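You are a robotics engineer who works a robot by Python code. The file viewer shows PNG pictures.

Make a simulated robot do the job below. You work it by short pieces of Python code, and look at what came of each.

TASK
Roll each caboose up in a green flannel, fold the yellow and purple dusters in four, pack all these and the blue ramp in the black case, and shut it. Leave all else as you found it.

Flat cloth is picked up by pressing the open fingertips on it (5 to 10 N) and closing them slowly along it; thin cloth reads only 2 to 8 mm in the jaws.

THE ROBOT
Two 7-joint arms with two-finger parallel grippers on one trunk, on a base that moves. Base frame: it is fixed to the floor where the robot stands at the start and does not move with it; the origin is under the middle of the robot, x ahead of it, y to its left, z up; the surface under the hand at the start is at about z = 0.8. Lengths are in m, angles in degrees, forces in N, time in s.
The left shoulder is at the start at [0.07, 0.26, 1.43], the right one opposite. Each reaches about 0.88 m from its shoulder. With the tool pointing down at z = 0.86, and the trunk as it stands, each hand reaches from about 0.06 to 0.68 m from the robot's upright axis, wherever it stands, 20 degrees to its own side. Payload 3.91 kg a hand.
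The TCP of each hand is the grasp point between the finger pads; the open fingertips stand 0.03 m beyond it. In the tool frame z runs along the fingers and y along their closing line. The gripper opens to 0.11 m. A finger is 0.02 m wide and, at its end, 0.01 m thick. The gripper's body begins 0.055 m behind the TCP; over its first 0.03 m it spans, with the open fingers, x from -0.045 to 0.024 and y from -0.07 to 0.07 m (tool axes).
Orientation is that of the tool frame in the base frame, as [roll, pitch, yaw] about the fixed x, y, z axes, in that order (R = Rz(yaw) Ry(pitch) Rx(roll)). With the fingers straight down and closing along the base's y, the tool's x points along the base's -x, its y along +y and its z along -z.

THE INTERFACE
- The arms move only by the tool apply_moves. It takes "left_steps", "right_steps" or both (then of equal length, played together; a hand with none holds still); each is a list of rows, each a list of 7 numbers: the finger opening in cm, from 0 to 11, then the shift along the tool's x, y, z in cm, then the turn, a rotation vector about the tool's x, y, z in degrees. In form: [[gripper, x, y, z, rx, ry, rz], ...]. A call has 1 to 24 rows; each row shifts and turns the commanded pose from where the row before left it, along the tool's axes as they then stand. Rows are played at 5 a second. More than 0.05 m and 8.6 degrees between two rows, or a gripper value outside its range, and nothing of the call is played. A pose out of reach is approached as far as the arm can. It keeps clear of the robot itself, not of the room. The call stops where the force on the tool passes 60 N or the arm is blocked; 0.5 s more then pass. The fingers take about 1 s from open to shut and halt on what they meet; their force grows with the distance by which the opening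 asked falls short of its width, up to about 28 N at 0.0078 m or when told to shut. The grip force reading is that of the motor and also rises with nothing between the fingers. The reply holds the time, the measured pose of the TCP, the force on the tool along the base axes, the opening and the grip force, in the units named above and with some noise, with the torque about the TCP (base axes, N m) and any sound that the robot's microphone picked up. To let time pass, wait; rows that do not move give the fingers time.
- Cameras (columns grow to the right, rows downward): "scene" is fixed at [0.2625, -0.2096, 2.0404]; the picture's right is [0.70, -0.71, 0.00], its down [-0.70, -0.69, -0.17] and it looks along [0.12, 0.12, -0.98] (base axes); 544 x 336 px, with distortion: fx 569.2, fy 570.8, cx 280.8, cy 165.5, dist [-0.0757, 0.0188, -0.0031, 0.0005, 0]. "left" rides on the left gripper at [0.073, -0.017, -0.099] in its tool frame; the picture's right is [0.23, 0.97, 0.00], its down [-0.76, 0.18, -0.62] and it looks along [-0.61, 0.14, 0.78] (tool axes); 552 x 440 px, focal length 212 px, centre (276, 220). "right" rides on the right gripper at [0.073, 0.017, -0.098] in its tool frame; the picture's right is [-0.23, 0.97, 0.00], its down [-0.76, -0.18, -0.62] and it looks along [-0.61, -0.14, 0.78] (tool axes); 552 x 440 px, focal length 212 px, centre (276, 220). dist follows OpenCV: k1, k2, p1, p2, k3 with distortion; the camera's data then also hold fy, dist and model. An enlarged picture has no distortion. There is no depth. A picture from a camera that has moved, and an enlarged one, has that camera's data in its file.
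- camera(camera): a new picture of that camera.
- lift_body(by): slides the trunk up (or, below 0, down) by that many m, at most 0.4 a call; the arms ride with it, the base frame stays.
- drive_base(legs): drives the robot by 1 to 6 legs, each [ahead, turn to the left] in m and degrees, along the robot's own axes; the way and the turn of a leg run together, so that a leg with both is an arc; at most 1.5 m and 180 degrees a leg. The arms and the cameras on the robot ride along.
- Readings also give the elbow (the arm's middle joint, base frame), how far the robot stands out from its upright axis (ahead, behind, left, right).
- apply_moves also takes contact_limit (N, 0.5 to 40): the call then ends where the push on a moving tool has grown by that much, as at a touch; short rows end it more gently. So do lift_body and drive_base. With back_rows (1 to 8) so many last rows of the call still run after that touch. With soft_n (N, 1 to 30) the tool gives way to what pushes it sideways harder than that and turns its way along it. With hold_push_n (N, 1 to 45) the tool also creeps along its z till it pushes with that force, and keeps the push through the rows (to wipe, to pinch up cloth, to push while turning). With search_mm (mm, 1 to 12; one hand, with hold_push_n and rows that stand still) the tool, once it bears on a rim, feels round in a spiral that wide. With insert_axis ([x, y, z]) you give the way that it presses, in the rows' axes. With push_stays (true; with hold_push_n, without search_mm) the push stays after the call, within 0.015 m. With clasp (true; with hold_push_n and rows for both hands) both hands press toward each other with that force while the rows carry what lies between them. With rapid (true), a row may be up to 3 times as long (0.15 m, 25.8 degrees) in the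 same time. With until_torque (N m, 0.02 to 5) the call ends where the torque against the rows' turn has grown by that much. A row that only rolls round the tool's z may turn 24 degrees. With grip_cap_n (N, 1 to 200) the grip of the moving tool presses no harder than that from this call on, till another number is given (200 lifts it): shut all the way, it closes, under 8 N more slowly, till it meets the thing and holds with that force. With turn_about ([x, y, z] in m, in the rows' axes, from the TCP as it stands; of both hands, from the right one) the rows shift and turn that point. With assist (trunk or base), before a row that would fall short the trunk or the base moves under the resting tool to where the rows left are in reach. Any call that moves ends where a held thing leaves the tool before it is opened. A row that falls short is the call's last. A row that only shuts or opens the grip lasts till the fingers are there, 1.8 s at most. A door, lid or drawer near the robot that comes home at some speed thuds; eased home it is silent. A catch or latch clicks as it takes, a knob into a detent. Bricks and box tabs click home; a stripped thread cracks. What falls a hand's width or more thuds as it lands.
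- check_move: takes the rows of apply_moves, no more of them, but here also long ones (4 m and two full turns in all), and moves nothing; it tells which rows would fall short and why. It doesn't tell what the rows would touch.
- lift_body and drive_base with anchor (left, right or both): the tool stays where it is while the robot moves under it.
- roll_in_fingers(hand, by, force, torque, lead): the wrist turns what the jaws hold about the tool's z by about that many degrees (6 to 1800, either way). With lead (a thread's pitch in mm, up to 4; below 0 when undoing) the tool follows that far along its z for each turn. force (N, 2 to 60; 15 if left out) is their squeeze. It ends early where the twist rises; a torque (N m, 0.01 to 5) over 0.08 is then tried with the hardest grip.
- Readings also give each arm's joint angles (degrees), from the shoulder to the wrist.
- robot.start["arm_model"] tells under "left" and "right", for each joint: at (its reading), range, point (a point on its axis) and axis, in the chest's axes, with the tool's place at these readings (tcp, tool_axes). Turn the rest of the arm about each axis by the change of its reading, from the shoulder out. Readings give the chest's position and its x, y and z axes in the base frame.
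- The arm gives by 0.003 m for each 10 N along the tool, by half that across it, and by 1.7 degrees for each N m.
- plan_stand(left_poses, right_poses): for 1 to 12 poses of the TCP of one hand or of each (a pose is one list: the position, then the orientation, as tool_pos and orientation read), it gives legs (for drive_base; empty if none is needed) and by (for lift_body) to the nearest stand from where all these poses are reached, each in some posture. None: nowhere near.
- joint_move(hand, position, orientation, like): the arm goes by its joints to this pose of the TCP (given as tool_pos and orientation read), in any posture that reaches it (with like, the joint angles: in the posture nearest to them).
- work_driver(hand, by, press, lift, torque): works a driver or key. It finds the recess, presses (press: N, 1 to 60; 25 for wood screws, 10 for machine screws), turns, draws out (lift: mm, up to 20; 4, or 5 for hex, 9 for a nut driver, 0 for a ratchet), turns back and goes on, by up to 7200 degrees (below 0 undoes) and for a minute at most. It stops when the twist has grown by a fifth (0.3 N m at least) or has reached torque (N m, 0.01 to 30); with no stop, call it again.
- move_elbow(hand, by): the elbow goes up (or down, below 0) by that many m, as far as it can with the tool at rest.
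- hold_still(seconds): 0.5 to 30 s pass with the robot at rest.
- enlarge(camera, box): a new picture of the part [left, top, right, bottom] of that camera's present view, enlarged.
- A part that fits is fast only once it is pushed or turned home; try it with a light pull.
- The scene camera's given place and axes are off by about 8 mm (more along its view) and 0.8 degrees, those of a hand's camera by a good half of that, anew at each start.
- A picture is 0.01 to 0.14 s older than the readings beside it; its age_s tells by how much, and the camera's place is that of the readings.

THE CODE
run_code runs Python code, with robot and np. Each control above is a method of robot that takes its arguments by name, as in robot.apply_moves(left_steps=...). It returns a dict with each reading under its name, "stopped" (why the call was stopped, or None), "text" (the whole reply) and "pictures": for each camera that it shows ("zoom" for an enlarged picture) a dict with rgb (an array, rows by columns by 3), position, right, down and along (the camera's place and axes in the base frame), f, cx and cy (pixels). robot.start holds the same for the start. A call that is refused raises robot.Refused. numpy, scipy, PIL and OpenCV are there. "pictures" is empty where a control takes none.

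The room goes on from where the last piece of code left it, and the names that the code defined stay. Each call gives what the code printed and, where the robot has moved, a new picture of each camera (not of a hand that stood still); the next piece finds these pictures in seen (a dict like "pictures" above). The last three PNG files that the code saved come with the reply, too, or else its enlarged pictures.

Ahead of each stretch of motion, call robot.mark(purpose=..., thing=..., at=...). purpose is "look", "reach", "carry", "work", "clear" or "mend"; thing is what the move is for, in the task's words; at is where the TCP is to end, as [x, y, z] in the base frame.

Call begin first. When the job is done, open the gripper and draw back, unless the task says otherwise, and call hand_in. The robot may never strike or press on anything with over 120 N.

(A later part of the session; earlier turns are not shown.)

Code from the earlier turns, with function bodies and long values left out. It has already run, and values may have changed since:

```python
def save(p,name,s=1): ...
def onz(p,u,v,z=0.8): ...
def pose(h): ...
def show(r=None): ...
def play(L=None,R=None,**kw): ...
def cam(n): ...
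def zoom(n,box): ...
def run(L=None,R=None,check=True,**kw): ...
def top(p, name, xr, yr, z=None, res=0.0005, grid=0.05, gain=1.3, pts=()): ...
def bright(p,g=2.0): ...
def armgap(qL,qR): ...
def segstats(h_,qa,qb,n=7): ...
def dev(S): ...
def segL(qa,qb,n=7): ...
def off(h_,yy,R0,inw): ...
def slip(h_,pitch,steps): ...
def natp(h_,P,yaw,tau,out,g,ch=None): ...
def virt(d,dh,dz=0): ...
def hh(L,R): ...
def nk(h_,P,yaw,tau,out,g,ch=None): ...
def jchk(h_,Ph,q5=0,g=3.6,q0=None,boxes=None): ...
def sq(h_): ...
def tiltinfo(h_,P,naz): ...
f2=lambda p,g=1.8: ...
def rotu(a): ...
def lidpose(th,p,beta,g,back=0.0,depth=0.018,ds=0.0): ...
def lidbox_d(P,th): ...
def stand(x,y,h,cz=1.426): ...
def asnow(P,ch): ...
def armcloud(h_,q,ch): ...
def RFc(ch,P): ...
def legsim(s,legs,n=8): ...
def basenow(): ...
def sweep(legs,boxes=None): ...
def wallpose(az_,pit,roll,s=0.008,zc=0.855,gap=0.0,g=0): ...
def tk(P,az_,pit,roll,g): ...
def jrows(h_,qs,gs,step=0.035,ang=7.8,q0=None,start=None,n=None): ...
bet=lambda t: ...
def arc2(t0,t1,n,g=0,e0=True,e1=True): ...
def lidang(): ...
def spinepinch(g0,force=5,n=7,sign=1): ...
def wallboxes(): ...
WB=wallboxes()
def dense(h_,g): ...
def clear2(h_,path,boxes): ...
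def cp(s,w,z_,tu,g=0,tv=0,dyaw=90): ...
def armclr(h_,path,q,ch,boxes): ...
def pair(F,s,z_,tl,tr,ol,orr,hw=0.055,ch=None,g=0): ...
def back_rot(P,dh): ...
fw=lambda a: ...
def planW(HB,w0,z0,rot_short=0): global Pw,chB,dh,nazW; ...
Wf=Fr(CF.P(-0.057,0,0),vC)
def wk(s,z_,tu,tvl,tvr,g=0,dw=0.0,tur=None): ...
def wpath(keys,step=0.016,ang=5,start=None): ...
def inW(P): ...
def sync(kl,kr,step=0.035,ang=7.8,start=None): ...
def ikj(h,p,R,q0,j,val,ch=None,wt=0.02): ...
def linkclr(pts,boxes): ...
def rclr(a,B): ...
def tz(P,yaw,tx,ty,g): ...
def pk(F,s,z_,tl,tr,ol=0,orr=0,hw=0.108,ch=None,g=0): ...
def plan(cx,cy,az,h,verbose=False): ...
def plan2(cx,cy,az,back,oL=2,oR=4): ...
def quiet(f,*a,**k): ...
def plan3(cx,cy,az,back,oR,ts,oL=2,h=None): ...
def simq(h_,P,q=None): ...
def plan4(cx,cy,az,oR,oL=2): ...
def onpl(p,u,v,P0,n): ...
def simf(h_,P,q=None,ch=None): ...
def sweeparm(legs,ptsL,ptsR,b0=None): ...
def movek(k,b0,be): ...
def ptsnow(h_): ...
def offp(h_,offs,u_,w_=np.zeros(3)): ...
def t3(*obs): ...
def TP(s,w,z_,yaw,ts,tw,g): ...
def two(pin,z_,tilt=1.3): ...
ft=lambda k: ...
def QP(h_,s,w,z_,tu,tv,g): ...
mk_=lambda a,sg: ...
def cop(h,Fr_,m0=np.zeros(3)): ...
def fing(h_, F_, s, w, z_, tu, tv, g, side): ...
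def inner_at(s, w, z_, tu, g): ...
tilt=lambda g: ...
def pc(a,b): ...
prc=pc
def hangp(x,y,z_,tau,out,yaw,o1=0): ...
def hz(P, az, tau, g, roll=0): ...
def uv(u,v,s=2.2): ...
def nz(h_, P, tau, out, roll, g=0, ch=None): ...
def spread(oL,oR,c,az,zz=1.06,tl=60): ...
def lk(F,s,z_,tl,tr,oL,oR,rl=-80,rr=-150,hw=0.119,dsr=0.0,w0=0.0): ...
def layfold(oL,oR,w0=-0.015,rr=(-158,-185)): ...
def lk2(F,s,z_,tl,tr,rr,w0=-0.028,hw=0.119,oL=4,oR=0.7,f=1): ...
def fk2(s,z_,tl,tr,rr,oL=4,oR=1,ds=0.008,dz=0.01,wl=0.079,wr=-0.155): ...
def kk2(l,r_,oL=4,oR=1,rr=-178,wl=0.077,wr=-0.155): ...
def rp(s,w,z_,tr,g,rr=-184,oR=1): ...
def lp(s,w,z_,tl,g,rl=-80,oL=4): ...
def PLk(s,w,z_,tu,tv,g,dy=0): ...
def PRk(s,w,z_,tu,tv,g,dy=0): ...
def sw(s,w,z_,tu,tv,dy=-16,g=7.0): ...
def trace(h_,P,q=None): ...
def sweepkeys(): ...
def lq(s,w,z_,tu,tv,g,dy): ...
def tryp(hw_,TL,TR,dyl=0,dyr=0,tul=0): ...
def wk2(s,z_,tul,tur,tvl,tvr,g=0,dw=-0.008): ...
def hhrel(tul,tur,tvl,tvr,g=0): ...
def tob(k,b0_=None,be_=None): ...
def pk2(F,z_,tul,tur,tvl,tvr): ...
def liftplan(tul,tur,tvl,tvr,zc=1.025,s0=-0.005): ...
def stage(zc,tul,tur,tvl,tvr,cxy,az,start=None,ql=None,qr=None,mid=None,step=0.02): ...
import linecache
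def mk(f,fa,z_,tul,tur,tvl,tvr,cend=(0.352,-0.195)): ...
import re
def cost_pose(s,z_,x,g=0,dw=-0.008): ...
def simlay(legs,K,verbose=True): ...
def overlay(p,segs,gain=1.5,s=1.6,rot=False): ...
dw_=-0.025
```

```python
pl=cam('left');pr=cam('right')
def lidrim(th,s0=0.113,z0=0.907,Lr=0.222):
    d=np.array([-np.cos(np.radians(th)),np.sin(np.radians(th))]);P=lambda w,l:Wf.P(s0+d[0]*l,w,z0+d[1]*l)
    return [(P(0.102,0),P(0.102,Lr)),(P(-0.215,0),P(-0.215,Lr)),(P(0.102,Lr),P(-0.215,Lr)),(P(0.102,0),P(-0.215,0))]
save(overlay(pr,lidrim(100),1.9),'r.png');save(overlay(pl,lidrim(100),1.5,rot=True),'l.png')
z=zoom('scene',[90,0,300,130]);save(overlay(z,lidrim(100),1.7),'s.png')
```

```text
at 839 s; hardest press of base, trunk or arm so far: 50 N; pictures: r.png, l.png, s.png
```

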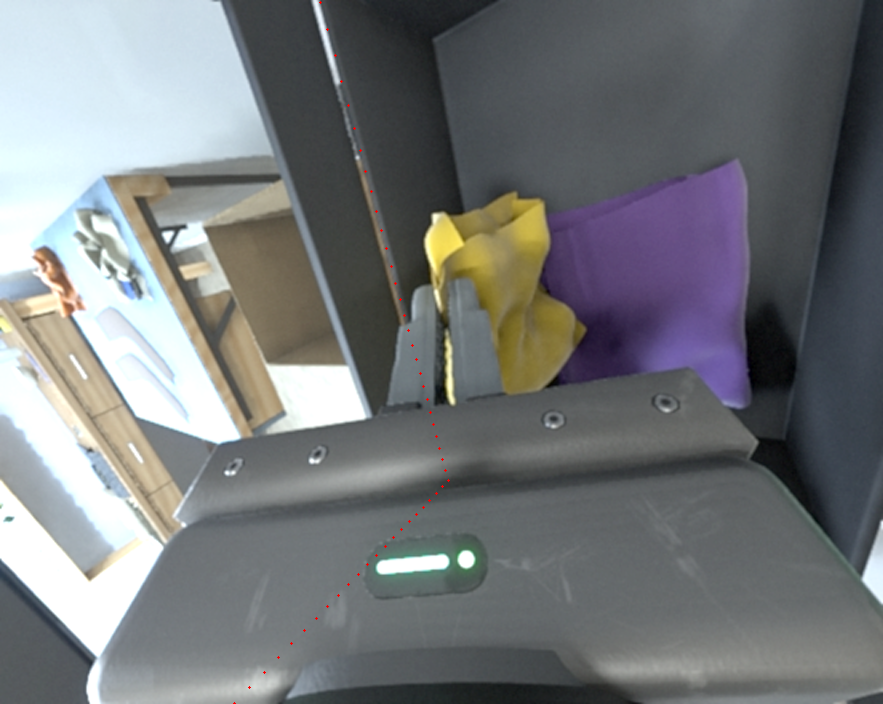

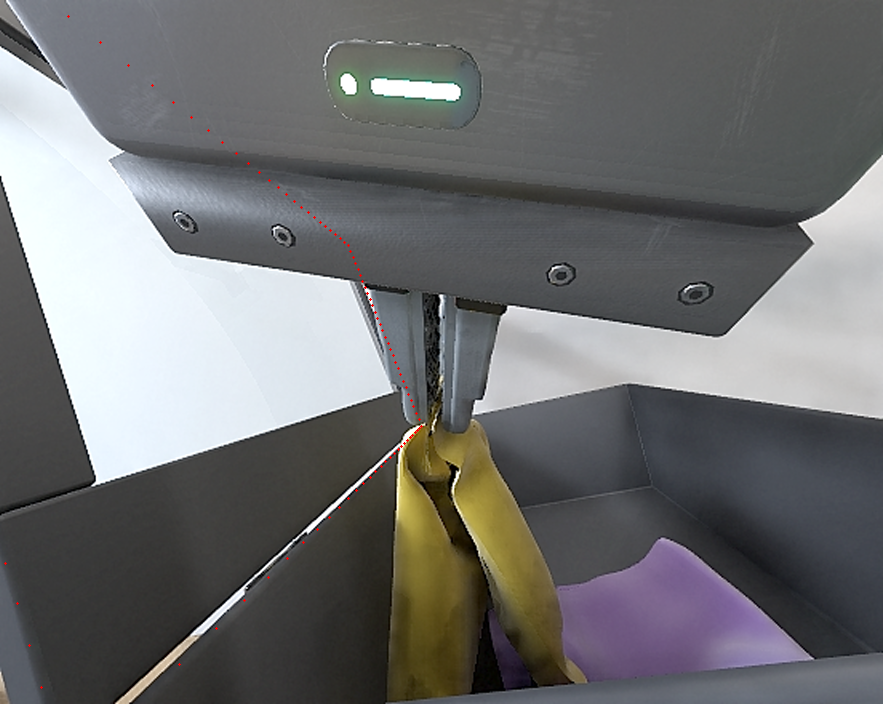

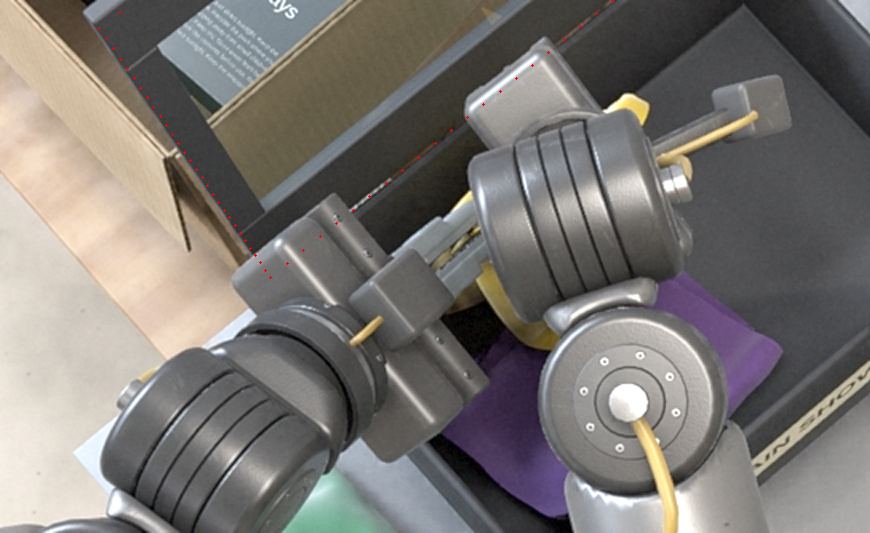

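```python
def lidclr(h_,P):
    o=[]
    for a,R_,g in P:
        X=np.array([Wf.loc(x) for x in a+dense(h_,g)@R_.T]);m=(X[:,1]<0.125)&(X[:,2]>0.9)
        o.append((-(X[m,0]-0.113)*np.cos(np.radians(10))+(X[m,2]-0.907)*np.sin(np.radians(10))).min() if m.any() else 9)
    return round(float(min(o)),3)
K=[wk2(0.081,0.946,36,37,-53,-17,dw=dw_),wk2(0.080,0.931,37,38,-52,-16.5,dw=dw_)]
L3,R3=wpath(K,step=0.014,ang=5);print(hh(L3,R3),lidclr('left',L3),lidclr('right',R3));simf('left',L3);simf('right',R3);a=clear2('left',L3,WB);b=clear2('right',R3,WB)
```

```text
[0.03  0.031 0.032 0.032 0.032] 0.011 0.029
left 5 err 0.0 j2 margin 17.9 near sing None j4 98.0 j5 46.0 54.0 j6 -48.0 -41.0 wall 0.756 {'lid': 0.068, 'rail': 0.336} end [ 14.   8. -73.  91.  54. -41. -31.] [0.04 0.28 1.07]
right 5 err 0.0 j2 margin 4.8 near sing None j4 97.0 j5 -9.0 -3.0 j6 -75.0 -61.0 wall 0.327 {'lid': 0.086, 'rail': 0.15} end [   8.   -4.  -20.   93.   -9.  -61. -108.] [ 0.3  -0.15  1.06]
left {'near': (0.011, 5), 'far': (0.214, 5), 'front': (0.093, 5), 'back': (0.027, 5), 'lid': (-0.007, 3), 'minz': 0.9067}
right {'near': (0.096, 5), 'far': (0.143, 5), 'front': (0.091, 5), 'back': (0.032, 5), 'lid': (0.016, 3), 'minz': 0.9237}
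at 839 s; hardest press of base, trunk or arm so far: 50 N; pictures: none, as the robot has not moved
```

```python
K=[wk2(0.079,0.946,36,36,-51,-17,dw=dw_),wk2(0.079,0.932,37,37,-50,-16.5,dw=dw_)]
L3,R3=wpath(K,step=0.014,ang=5);print(hh(L3,R3),lidclr('left',L3),lidclr('right',R3));a=clear2('left',L3,WB)
r=run(L3,R3,contact_limit=7)
zr=zoom('right',[190,80,440,280]);save(bright(zr,1.9),'r.png',1.5)
zl=zoom('left',[130,0,450,240]);save(np.ascontiguousarray(np.rot90(bright(zl,1.5),2)),'l.png',1.5)
```

```text
[0.029 0.03  0.03  0.029 0.029] 0.015 0.03
left {'near': (0.014, 5), 'far': (0.214, 5), 'front': (0.092, 5), 'back': (0.028, 5), 'lid': (-0.004, 3), 'minz': 0.9119}
left 5 rows; err 0.0 elbow [0.04 0.28 1.06] [0.05 0.29 1.07] j5pt y 0.14 j5 47.0 57.0 j6 -48.0 end q [ 14.   7. -73.  90.  57. -43. -33.]
right 5 rows; err 0.0 elbow [ 0.3  -0.16  1.06] [ 0.32 -0.15  1.07] j5pt y 0.04 j5 -9.0 -3.0 j6 -75.0 end q [   9.   -4.  -21.   93.   -9.  -63. -109.]
check: every row is in reach
  !! hardest press of base, trunk or arm so far: 50 N
  !! stops so far: 3
left [0.4523, 0.2201, 0.9468] [130.1, 37.9, 140.1] F [0.1, 0.6, 0.5] w 0.0043 gf 28.6 el [0.048, 0.283, 1.066] q [14.6, 7.1, -74.2, 90.4, 56.6, -43.4, -32.1]
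right [0.5334, 0.2081, 0.9541] [-142.3, -13.1, -13.9] F [-0.1, -0.3, 0.3] w 0.0043 gf 5.1 el [0.294, -0.148, 1.063] q [8.3, -4.6, -20.6, 93.2, -7.2, -63.1, -110.4]
t 841.6 base [0.0473, -0.0425, 31.9] chest [0.0481, -0.0439, 1.431] out [0.57, 0.28, 0.34, 0.32]
at 842 s; hardest press of base, trunk or arm so far: 50 N; pictures: scene, right, left, r.png, l.png
```

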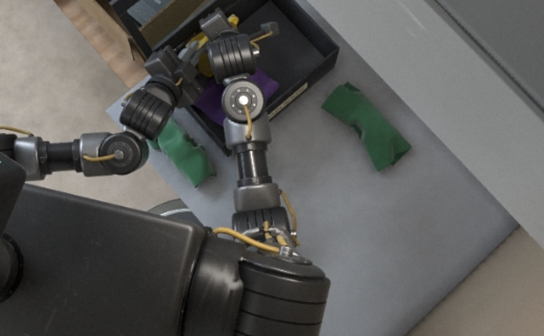

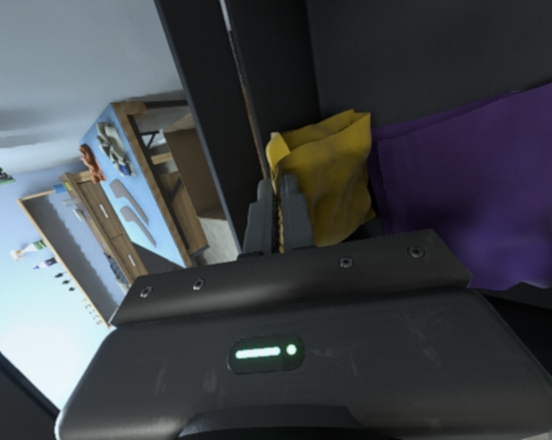

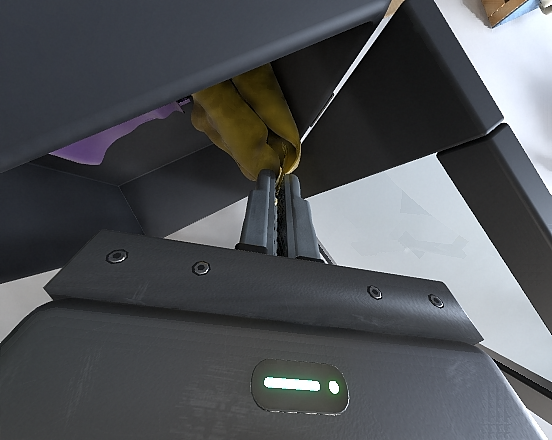

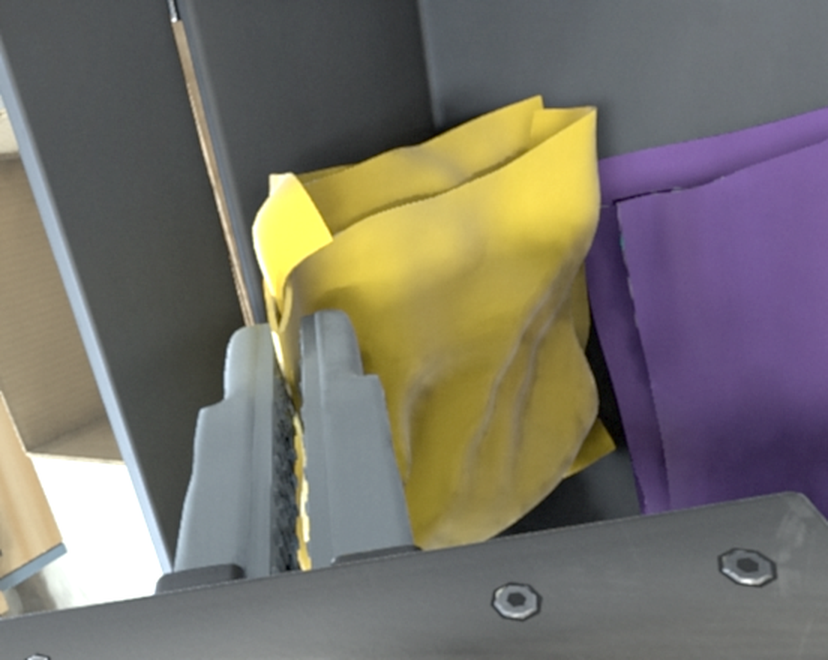

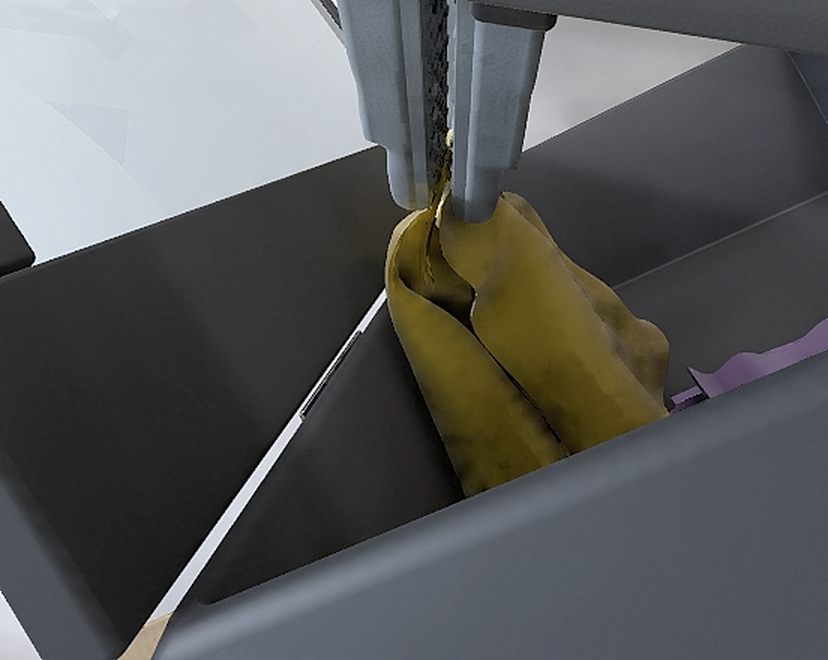

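```python
for nm,a in(('F-',(613,448)),('B-',(541,97)),('T-',(596,108))):print(nm,[Wf.loc(onz(zr,a[0]/1.5,a[1]/1.5,zz)).round(3) for zz in(0.805,0.82)])
K=[wk2(0.058,0.922,28,30,-49,-15,dw=dw_),wk2(0.02,0.906,15,21,-46,-12,dw=dw_),wk2(-0.01,0.886,5,15,-43,-9.5,dw=dw_),wk2(-0.028,0.866,0,11,-40,-7,dw=dw_)]
L3,R3=wpath(K,step=0.014,ang=5);print(hh(L3,R3),lidclr('left',L3),lidclr('right',R3));simf('left',L3);simf('right',R3);trace('right',R3);a=clear2('left',L3,WB);b=clear2('right',R3,WB)
```

```text
F- [array([0.055, 0.018, 0.805]), array([0.05 , 0.011, 0.82 ])]
B- [array([ 0.071, -0.101,  0.805]), array([ 0.065, -0.1  ,  0.82 ])]
T- [array([ 0.055, -0.094,  0.805]), array([ 0.05 , -0.094,  0.82 ])]
[0.03  0.03  0.03  0.03  0.03  0.03  0.03  0.03  0.029 0.029 0.029] 0.018 0.035
left 11 err 0.0 j2 margin 6.9 near sing None j4 93.0 j5 12.0 55.0 j6 -52.0 -44.0 wall 0.685 {'lid': 0.075, 'rail': 0.323} end [  5.  -1. -51.  88.  12. -52.   4.] [0.03 0.21 1.06]
right 11 err 0.0 j2 margin 4.7 near sing 5.8 j4 94.0 j5 -13.0 -7.0 j6 -86.0 -65.0 wall 0.324 {'lid': 0.094, 'rail': 0.145} end [   9.   -3.  -14.   89.  -13.  -86. -116.] [ 0.31 -0.16  1.06]
[(5, -7, -65), (5, -7, -68), (6, -8, -72), (6, -9, -75), (6, -10, -78), (6, -10, -80), (6, -11, -82), (6, -11, -83), (6, -12, -84), (6, -12, -85), (6, -13, -85)]
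left {'near': (0.015, 1), 'far': (0.211, 11), 'front': (0.011, 11), 'back': (0.029, 1), 'lid': (0.002, 1), 'minz': 0.8593}
right {'near': (0.097, 1), 'far': (0.105, 11), 'front': (0.023, 11), 'back': (0.035, 1), 'lid': (0.022, 1), 'minz': 0.8632}
at 842 s; hardest press of base, trunk or arm so far: 50 N; pictures: none, as the robot has not moved
```

```python
K=[wk2(0.066,0.922,31,32,-48,-14.5,dw=dw_),wk2(0.012,0.903,12,19,-45,-11.5,dw=dw_)]
L3,R3=wpath(K,step=0.012,ang=5);print(hh(L3,R3),lidclr('left',L3));a=clear2('left',L3,WB);trace('right',R3)
if a['near'][0]>0.009:
    r=run(L3,R3)
    zr=zoom('right',[190,80,440,280]);save(bright(zr,1.9),'r.png',1.5)
    zl=zoom('left',[130,0,450,240]);save(np.ascontiguousarray(np.rot90(bright(zl,1.5),2)),'l.png',1.5)
```

```text
[0.029 0.029 0.029 0.03  0.029 0.029 0.029 0.029] 0.017
left {'near': (0.014, 1), 'far': (0.212, 8), 'front': (0.047, 8), 'back': (0.028, 1), 'lid': (0.002, 1), 'minz': 0.8941}
[(4, -8, -64), (4, -9, -67), (5, -10, -70), (5, -10, -72), (5, -10, -75), (6, -10, -77), (6, -11, -80), (6, -11, -81)]
left 8 rows; err 0.0 elbow [0.03 0.25 1.06] [0.05 0.28 1.07] j5pt y 0.13 j5 31.0 55.0 j6 -52.0 end q [  9.   4. -61.  93.  31. -52.  -9.]
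right 8 rows; err 0.0 elbow [ 0.3  -0.15  1.06] [ 0.31 -0.14  1.06] j5pt y 0.02 j5 -12.0 -8.0 j6 -82.0 end q [   9.   -3.  -18.   94.  -12.  -82. -112.]
check: every row is in reach
  !! hardest press of base, trunk or arm so far: 50 N
  !! stops so far: 3
left [0.4501, 0.1589, 0.924] [163.0, 43.7, 164.3] F [0.3, 0.4, 0.3] w 0.0043 gf 28.0 el [0.032, 0.248, 1.058] q [8.6, 3.5, -61.4, 93.0, 31.6, -52.4, -9.2]
right [0.5327, 0.1489, 0.9308] [-160.3, -10.9, -7.2] F [-0.7, 0.0, 0.3] w 0.0043 gf 4.4 el [0.307, -0.155, 1.063] q [9.3, -2.9, -17.3, 94.0, -13.7, -81.2, -111.2]
t 843.7 base [0.0473, -0.0425, 31.9] chest [0.048, -0.0439, 1.431] out [0.54, 0.28, 0.33, 0.32]
at 844 s; hardest press of base, trunk or arm so far: 50 N; pictures: scene, right, left, r.png, l.png
```

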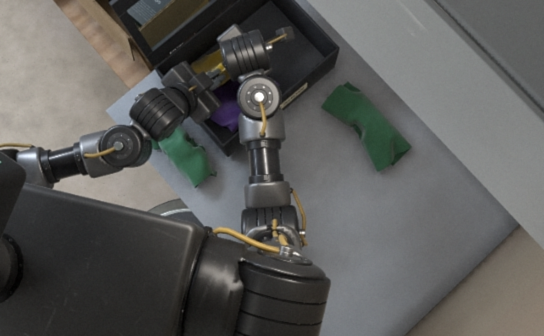

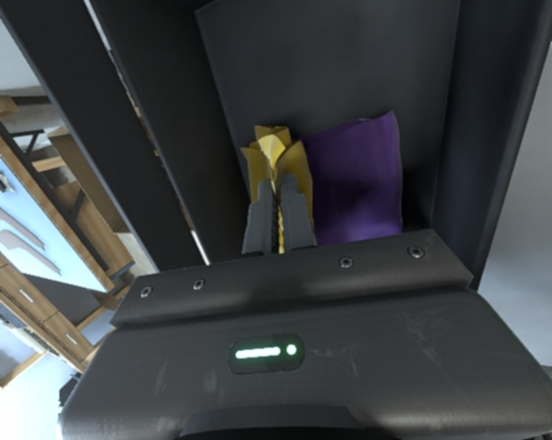

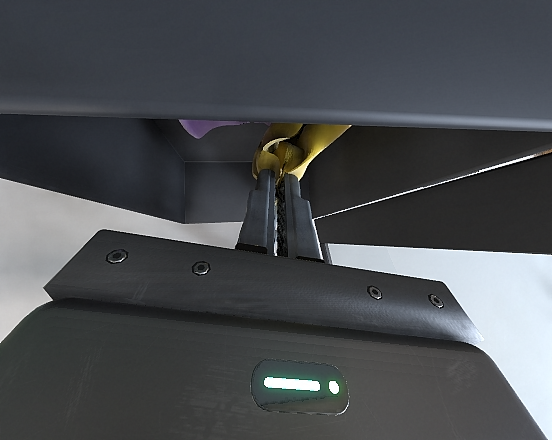

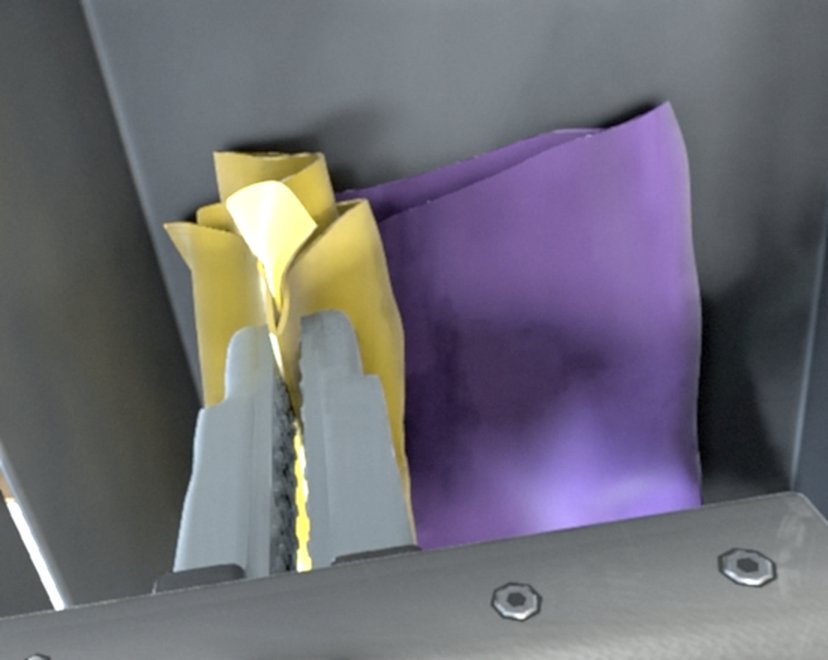

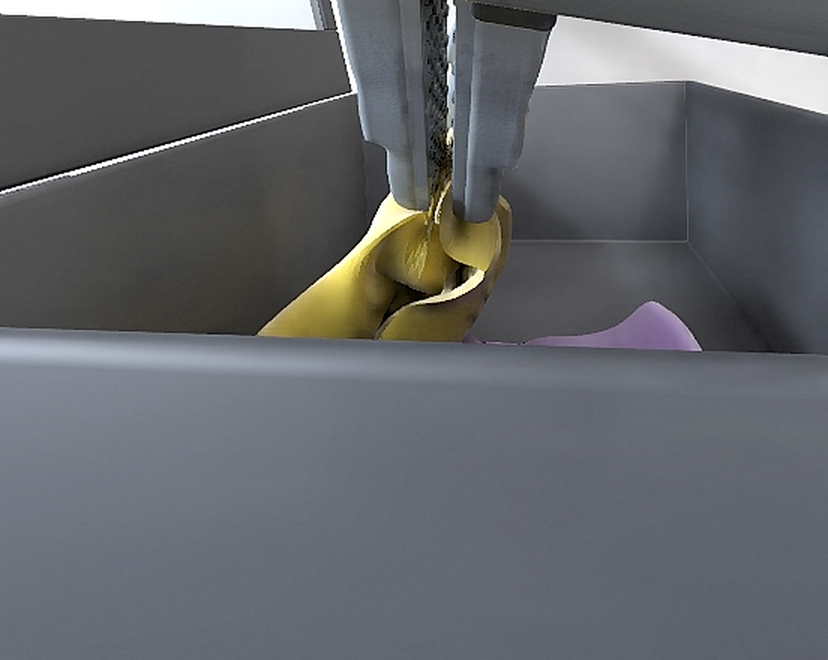

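```python
K=[wk2(-0.012,0.886,5,15,-43,-9.5,dw=dw_),wk2(-0.029,0.862,0,11,-39,-6.5,dw=dw_)]
L3,R3=wpath(K,step=0.012,ang=5);print(hh(L3,R3));a=clear2('left',L3,WB);b=clear2('right',R3,WB);trace('right',R3)
if min(a['near'][0],a['front'][0])>0.008:
    r=run(L3,R3)
    zr=zoom('right',[150,70,400,270]);save(bright(zr,1.9),'r.png',1.5)
    z=zoom('scene',[170,15,290,125]);save(bright(z,1.6),'s.png',1.6)
```

```text
[0.03  0.03  0.029 0.029 0.029 0.028]
left {'near': (0.017, 6), 'far': (0.211, 6), 'front': (0.009, 6), 'back': (0.061, 3), 'lid': (0.046, 1), 'minz': 0.8554}
right {'near': (0.104, 5), 'far': (0.101, 6), 'front': (0.02, 6), 'back': (0.092, 1), 'lid': (0.064, 1), 'minz': 0.8593}
[(6, -14, -82), (6, -14, -83), (6, -14, -84), (6, -15, -84), (6, -15, -85), (6, -16, -85)]
left 6 rows; err 0.0 elbow [0.03 0.21 1.06] [0.03 0.24 1.06] j5pt y 0.14 j5 12.0 29.0 j6 -53.0 end q [  5.  -2. -50.  87.  12. -53.   3.]
right 6 rows; err 0.0 elbow [ 0.3  -0.16  1.06] [ 0.31 -0.16  1.06] j5pt y 0.01 j5 -16.0 -14.0 j6 -85.0 end q [   9.   -3.  -13.   89.  -16.  -85. -115.]
check: every row is in reach
  !! hardest press of base, trunk or arm so far: 50 N
  !! stops so far: 3
left [0.45, 0.1228, 0.8851] [180.0, 39.1, 176.3] F [1.8, 0.1, 0.7] w 0.0043 gf 28.3 el [0.033, 0.214, 1.057] q [5.2, -1.5, -50.8, 86.6, 11.5, -52.6, 4.5]
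right [0.5326, 0.1116, 0.8908] [-168.7, -6.2, -5.2] F [-2.1, -0.1, 0.0] w 0.0043 gf 4.6 el [0.306, -0.156, 1.064] q [9.1, -3.3, -12.3, 88.4, -16.8, -85.2, -114.0]
t 845.9 base [0.0473, -0.0425, 31.9] chest [0.0477, -0.0439, 1.4313] out [0.54, 0.28, 0.33, 0.32]
at 846 s; hardest press of base, trunk or arm so far: 50 N; pictures: scene, right, left, r.png, s.png
```

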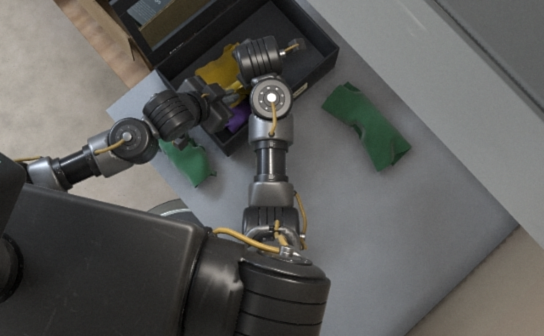

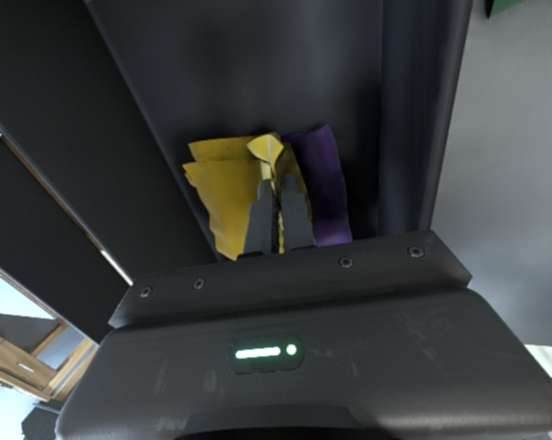

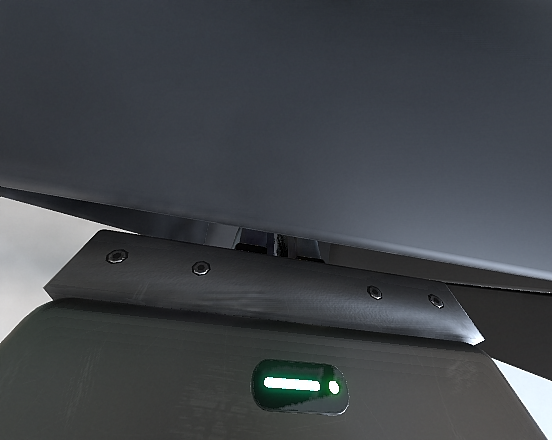

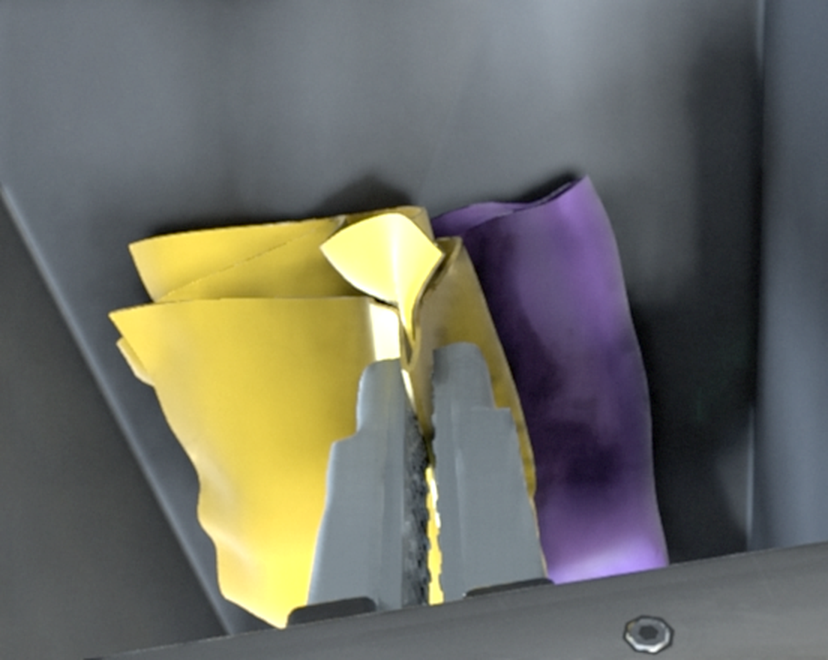

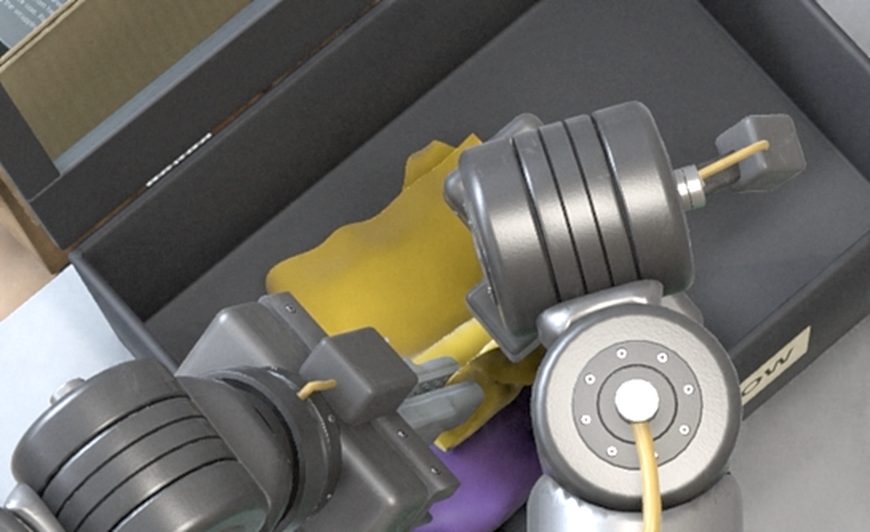

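```python
robot.mark(purpose='clear',thing='yellow duster',at=(pose('right')[0]+[0,0,0.08]).tolist())
r=play(L=[[3.0,0,0,0,0,0,0]]*3,R=[[3.0,0,0,0,0,0,0]]*3);show(r)
zr=zoom('right',[170,80,380,260]);save(bright(zr,1.9),'r.png',1.5)
z=zoom('scene',[180,35,280,125]);save(bright(z,1.6),'s.png',1.6)
```

```text
!! hardest press of base, trunk or arm so far: 50 N
  !! stops so far: 3
left [0.4504, 0.1229, 0.885] [-179.5, 38.8, 176.6] F [-0.2, 0.8, 0.6] w 0.0302 gf 0.1 el [0.033, 0.213, 1.057] q [5.2, -1.7, -50.2, 86.6, 10.6, -53.0, 4.8]
right [0.5326, 0.1118, 0.8917] [-169.0, -6.6, -5.2] F [-0.2, -0.1, 0.8] w 0.0302 gf 0.0 el [0.308, -0.157, 1.064] q [9.2, -2.9, -13.2, 88.6, -16.4, -85.4, -113.4]
t 847.0 base [0.0473, -0.0425, 31.9] chest [0.0479, -0.044, 1.4313] out [0.54, 0.28, 0.33, 0.32]
at 847 s; hardest press of base, trunk or arm so far: 50 N; pictures: scene, right, left, r.png, s.png
```

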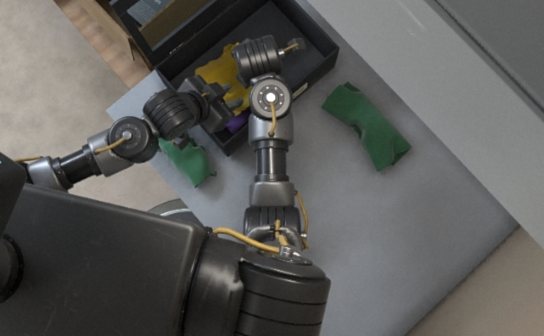

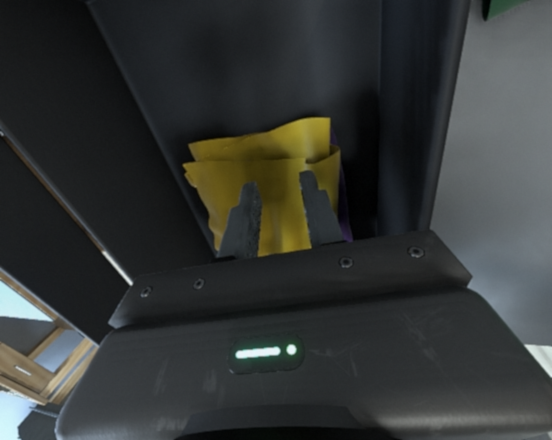

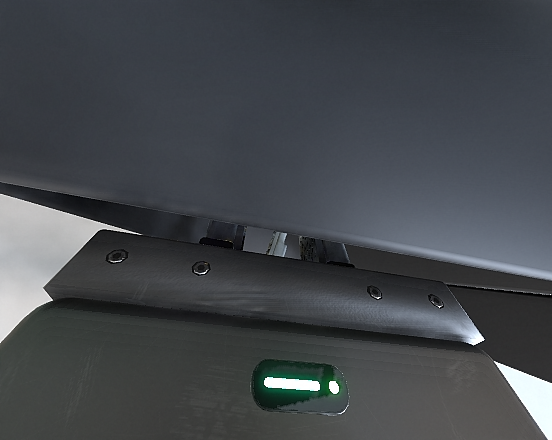

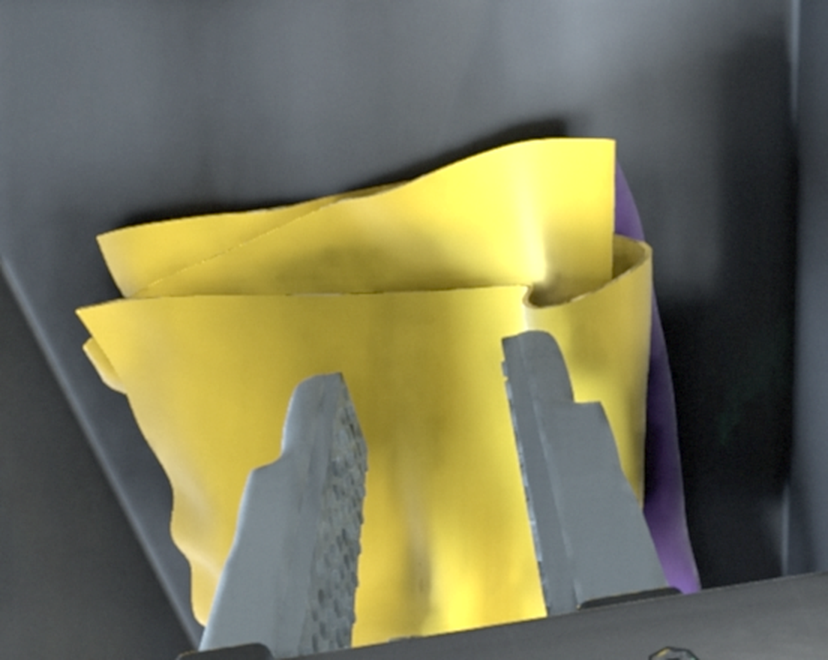

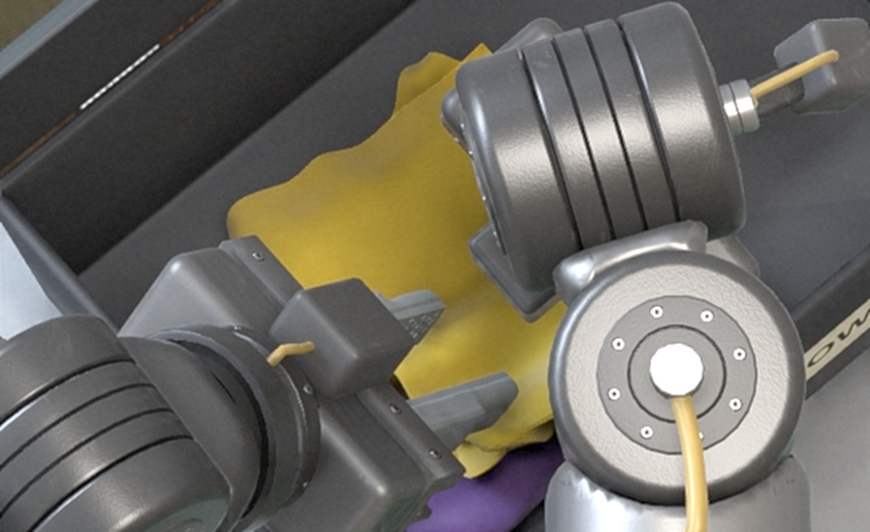

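```python
ks=sorted([k for k in linecache.cache if k.startswith('code')],key=lambda s:int(s[4:]))
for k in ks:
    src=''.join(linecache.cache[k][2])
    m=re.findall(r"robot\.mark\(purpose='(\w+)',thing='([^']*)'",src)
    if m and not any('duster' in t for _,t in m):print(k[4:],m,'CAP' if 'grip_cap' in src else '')
ps=cam('scene')
z1=zoom('scene',[310,70,430,185]);z2=zoom('scene',[130,100,240,200])
save(np.hstack([top(z1,None,(0.54,0.75),(-0.25,0.02),z=0.825,gain=1.5),top(z2,None,(0.20,0.41),(0.0,0.27),z=0.825,gain=1.3)]),'a.png',1.3)
```

```text
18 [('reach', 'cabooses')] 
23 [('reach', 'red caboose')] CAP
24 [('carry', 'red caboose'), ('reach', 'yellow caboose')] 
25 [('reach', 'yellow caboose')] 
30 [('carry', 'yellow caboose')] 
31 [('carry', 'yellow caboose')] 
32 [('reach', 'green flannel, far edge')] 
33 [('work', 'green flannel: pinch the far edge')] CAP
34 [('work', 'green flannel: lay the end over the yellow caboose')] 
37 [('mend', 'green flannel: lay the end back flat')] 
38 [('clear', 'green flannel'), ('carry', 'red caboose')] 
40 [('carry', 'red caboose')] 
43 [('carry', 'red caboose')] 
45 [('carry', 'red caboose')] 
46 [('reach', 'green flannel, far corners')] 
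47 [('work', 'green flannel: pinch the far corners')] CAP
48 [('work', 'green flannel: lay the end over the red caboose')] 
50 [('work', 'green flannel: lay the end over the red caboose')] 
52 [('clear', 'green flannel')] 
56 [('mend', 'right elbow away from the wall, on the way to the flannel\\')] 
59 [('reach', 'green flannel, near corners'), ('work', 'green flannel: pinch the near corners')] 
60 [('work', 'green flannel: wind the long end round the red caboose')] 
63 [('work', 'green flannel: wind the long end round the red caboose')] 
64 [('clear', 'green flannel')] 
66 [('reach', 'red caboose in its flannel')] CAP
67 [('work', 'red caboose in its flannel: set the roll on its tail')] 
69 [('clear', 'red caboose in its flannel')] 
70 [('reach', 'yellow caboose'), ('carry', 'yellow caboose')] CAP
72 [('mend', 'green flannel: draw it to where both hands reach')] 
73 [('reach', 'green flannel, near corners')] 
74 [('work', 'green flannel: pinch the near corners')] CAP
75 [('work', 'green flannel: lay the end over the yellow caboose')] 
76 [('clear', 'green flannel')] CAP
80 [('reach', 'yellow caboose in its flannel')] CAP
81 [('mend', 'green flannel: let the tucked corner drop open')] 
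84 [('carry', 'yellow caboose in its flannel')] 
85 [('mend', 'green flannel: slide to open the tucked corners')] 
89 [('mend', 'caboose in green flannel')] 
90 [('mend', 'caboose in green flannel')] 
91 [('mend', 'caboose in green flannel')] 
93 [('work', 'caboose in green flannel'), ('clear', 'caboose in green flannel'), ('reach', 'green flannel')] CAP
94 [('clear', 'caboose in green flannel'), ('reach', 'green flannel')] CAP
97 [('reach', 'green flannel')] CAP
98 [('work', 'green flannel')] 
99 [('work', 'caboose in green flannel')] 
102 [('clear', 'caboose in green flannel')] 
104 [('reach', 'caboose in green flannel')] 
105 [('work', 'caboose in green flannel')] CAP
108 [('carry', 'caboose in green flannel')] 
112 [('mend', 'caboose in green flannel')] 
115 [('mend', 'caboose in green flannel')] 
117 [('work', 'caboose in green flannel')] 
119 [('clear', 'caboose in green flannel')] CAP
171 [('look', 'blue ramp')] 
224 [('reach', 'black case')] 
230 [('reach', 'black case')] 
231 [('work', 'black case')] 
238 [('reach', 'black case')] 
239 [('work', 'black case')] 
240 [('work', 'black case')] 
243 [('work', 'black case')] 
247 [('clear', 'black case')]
at 847 s; hardest press of base, trunk or arm so far: 50 N; pictures: a.png
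```

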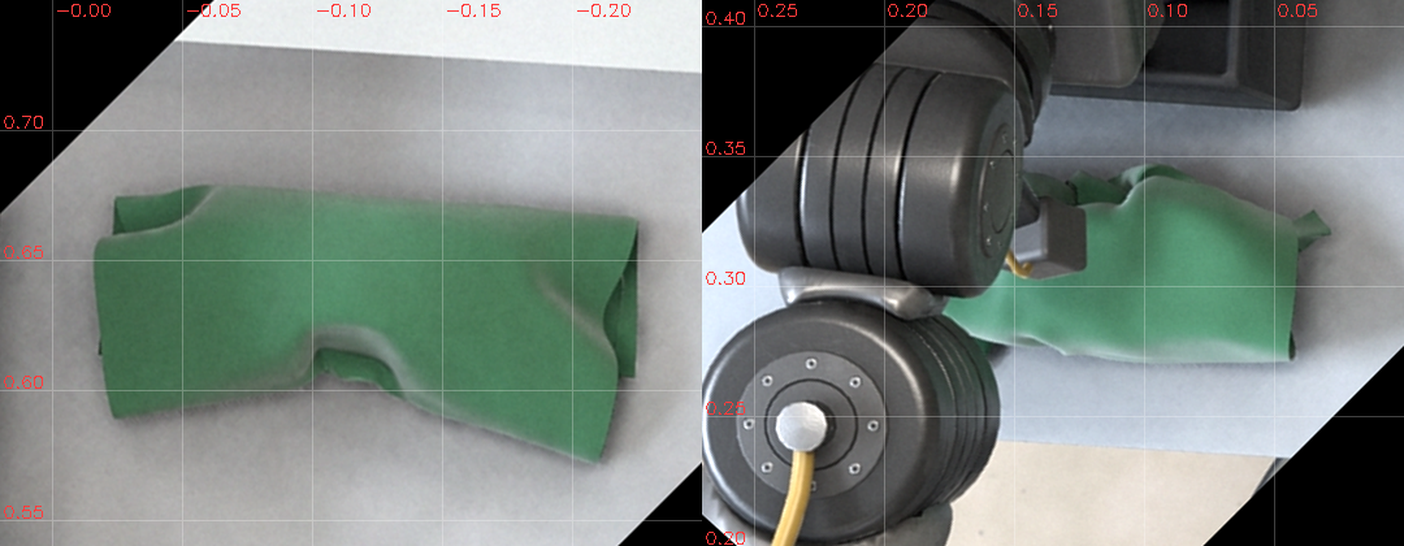

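```python
prc(66,69);prc(104,119)
```

```text
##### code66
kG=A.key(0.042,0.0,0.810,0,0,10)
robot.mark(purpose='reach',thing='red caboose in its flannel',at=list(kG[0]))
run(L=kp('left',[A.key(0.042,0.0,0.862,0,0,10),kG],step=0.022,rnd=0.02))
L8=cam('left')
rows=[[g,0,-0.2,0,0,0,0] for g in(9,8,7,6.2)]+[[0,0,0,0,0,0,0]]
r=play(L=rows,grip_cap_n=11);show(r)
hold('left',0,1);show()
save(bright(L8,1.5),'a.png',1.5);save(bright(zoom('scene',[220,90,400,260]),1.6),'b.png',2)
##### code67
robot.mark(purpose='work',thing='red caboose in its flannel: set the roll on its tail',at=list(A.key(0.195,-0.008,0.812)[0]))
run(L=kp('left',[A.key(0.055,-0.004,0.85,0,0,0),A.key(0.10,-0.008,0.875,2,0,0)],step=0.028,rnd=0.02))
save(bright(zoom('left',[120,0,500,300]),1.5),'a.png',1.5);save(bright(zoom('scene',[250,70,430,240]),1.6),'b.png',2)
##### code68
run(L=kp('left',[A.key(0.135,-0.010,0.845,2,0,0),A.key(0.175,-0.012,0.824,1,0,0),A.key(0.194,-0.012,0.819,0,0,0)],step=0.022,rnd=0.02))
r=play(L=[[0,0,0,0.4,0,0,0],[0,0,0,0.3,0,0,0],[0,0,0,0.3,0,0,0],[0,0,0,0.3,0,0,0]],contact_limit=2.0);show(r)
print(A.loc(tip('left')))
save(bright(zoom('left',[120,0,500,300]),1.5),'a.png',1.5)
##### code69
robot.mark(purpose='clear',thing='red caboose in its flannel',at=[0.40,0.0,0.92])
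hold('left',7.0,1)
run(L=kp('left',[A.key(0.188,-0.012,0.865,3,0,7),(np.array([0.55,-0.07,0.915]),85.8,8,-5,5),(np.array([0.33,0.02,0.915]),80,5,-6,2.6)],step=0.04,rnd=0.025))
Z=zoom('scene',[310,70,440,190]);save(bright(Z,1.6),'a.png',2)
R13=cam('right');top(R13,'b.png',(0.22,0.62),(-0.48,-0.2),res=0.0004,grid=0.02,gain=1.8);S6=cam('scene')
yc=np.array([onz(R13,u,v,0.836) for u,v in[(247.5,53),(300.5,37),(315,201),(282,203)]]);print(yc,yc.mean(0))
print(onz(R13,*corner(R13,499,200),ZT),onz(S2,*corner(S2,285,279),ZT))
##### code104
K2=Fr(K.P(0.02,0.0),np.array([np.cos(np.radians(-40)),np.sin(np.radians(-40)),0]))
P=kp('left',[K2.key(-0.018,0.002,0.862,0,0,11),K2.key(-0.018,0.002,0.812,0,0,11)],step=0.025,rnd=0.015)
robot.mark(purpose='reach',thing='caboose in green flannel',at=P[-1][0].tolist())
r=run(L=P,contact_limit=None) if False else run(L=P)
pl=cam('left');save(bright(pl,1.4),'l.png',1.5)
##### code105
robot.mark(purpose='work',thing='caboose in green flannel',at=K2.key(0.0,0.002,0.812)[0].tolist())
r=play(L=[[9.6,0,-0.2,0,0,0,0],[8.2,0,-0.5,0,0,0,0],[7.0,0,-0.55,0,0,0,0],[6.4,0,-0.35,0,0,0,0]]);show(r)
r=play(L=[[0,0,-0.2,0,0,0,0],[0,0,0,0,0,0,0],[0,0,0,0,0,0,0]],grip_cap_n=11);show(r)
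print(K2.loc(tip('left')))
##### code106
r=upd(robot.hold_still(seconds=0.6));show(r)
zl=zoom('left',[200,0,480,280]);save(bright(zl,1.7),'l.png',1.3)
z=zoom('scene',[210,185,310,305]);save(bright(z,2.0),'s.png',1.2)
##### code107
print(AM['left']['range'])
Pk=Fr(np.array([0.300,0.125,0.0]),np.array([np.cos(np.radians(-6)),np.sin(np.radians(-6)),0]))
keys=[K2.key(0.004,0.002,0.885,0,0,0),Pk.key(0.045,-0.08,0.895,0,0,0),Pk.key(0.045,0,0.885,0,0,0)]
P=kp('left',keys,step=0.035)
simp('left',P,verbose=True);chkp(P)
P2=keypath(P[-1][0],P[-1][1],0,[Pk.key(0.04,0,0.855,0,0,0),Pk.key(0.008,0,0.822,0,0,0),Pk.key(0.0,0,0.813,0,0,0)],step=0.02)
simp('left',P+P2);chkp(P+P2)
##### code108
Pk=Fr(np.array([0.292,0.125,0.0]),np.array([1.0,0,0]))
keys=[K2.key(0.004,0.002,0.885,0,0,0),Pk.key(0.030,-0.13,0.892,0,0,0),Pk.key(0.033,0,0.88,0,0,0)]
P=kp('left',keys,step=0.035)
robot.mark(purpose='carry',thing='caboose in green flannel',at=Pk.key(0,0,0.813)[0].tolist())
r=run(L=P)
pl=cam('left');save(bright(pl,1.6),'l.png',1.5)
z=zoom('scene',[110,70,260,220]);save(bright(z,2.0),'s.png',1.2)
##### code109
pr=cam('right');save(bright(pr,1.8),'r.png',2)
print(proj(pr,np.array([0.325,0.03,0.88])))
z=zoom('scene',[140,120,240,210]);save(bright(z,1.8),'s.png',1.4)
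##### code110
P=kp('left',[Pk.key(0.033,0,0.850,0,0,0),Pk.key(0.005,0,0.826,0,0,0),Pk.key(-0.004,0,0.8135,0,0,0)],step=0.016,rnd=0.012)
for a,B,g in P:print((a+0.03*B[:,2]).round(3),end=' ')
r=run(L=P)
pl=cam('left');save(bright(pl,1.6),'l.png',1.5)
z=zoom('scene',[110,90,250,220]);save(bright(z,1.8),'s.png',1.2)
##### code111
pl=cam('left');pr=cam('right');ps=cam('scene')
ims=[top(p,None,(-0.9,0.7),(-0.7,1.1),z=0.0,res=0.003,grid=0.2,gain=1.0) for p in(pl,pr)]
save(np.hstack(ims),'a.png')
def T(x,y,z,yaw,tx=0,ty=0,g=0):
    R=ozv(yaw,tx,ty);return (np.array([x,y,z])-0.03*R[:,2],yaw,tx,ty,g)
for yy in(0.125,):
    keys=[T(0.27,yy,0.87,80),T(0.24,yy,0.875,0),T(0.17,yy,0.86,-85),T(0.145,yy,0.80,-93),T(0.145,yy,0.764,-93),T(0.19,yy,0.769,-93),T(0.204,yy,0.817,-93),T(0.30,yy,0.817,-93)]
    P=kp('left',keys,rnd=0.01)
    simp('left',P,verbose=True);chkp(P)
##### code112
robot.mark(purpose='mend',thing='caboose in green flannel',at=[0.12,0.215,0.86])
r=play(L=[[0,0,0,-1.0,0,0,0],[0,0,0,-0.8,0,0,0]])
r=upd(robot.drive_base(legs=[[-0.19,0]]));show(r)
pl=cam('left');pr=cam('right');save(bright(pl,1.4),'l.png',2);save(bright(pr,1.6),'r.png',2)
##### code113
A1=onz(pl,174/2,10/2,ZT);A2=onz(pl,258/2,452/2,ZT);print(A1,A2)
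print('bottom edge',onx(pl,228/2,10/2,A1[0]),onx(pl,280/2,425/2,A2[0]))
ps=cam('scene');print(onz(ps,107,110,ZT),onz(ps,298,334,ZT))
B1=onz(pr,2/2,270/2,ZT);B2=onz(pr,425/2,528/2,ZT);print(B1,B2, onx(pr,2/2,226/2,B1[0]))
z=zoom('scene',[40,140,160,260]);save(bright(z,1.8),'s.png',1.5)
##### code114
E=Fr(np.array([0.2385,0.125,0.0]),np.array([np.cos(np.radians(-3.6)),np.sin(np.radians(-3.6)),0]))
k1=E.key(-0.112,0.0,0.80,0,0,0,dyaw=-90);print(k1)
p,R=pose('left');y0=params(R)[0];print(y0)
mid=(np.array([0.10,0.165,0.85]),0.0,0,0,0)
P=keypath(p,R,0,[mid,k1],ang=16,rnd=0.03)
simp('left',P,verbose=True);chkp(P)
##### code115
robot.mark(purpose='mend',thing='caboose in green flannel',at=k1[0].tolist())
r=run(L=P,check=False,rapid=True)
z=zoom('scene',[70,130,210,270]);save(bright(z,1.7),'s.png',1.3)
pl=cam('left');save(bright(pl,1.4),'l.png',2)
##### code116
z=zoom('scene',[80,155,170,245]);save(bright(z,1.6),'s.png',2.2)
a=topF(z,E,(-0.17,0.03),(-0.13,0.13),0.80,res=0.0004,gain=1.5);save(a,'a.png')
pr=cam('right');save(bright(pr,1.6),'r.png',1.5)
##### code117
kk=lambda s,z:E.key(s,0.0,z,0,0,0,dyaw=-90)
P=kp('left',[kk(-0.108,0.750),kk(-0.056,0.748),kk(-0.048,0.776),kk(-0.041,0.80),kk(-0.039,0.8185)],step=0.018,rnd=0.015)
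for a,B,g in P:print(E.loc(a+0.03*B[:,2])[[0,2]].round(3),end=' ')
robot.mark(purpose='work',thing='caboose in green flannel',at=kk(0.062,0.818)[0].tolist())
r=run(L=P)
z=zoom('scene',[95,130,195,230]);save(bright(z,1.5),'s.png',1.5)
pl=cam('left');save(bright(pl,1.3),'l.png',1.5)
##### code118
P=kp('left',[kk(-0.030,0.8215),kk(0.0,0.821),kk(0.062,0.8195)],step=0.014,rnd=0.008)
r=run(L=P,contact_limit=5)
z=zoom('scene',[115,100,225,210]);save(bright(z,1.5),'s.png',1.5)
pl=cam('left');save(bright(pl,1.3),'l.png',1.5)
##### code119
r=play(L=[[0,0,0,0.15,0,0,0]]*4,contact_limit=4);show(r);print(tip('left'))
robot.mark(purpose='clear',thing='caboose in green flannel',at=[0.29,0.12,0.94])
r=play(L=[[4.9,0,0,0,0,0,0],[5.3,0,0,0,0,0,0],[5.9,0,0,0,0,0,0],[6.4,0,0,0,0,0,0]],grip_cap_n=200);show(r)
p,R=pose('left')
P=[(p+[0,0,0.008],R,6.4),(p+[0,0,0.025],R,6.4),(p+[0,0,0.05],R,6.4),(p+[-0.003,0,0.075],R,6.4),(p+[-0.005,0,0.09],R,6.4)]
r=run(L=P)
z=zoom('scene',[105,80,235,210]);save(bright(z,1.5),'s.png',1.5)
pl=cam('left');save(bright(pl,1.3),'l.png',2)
at 847 s; hardest press of base, trunk or arm so far: 50 N; pictures: none, as the robot has not moved
```

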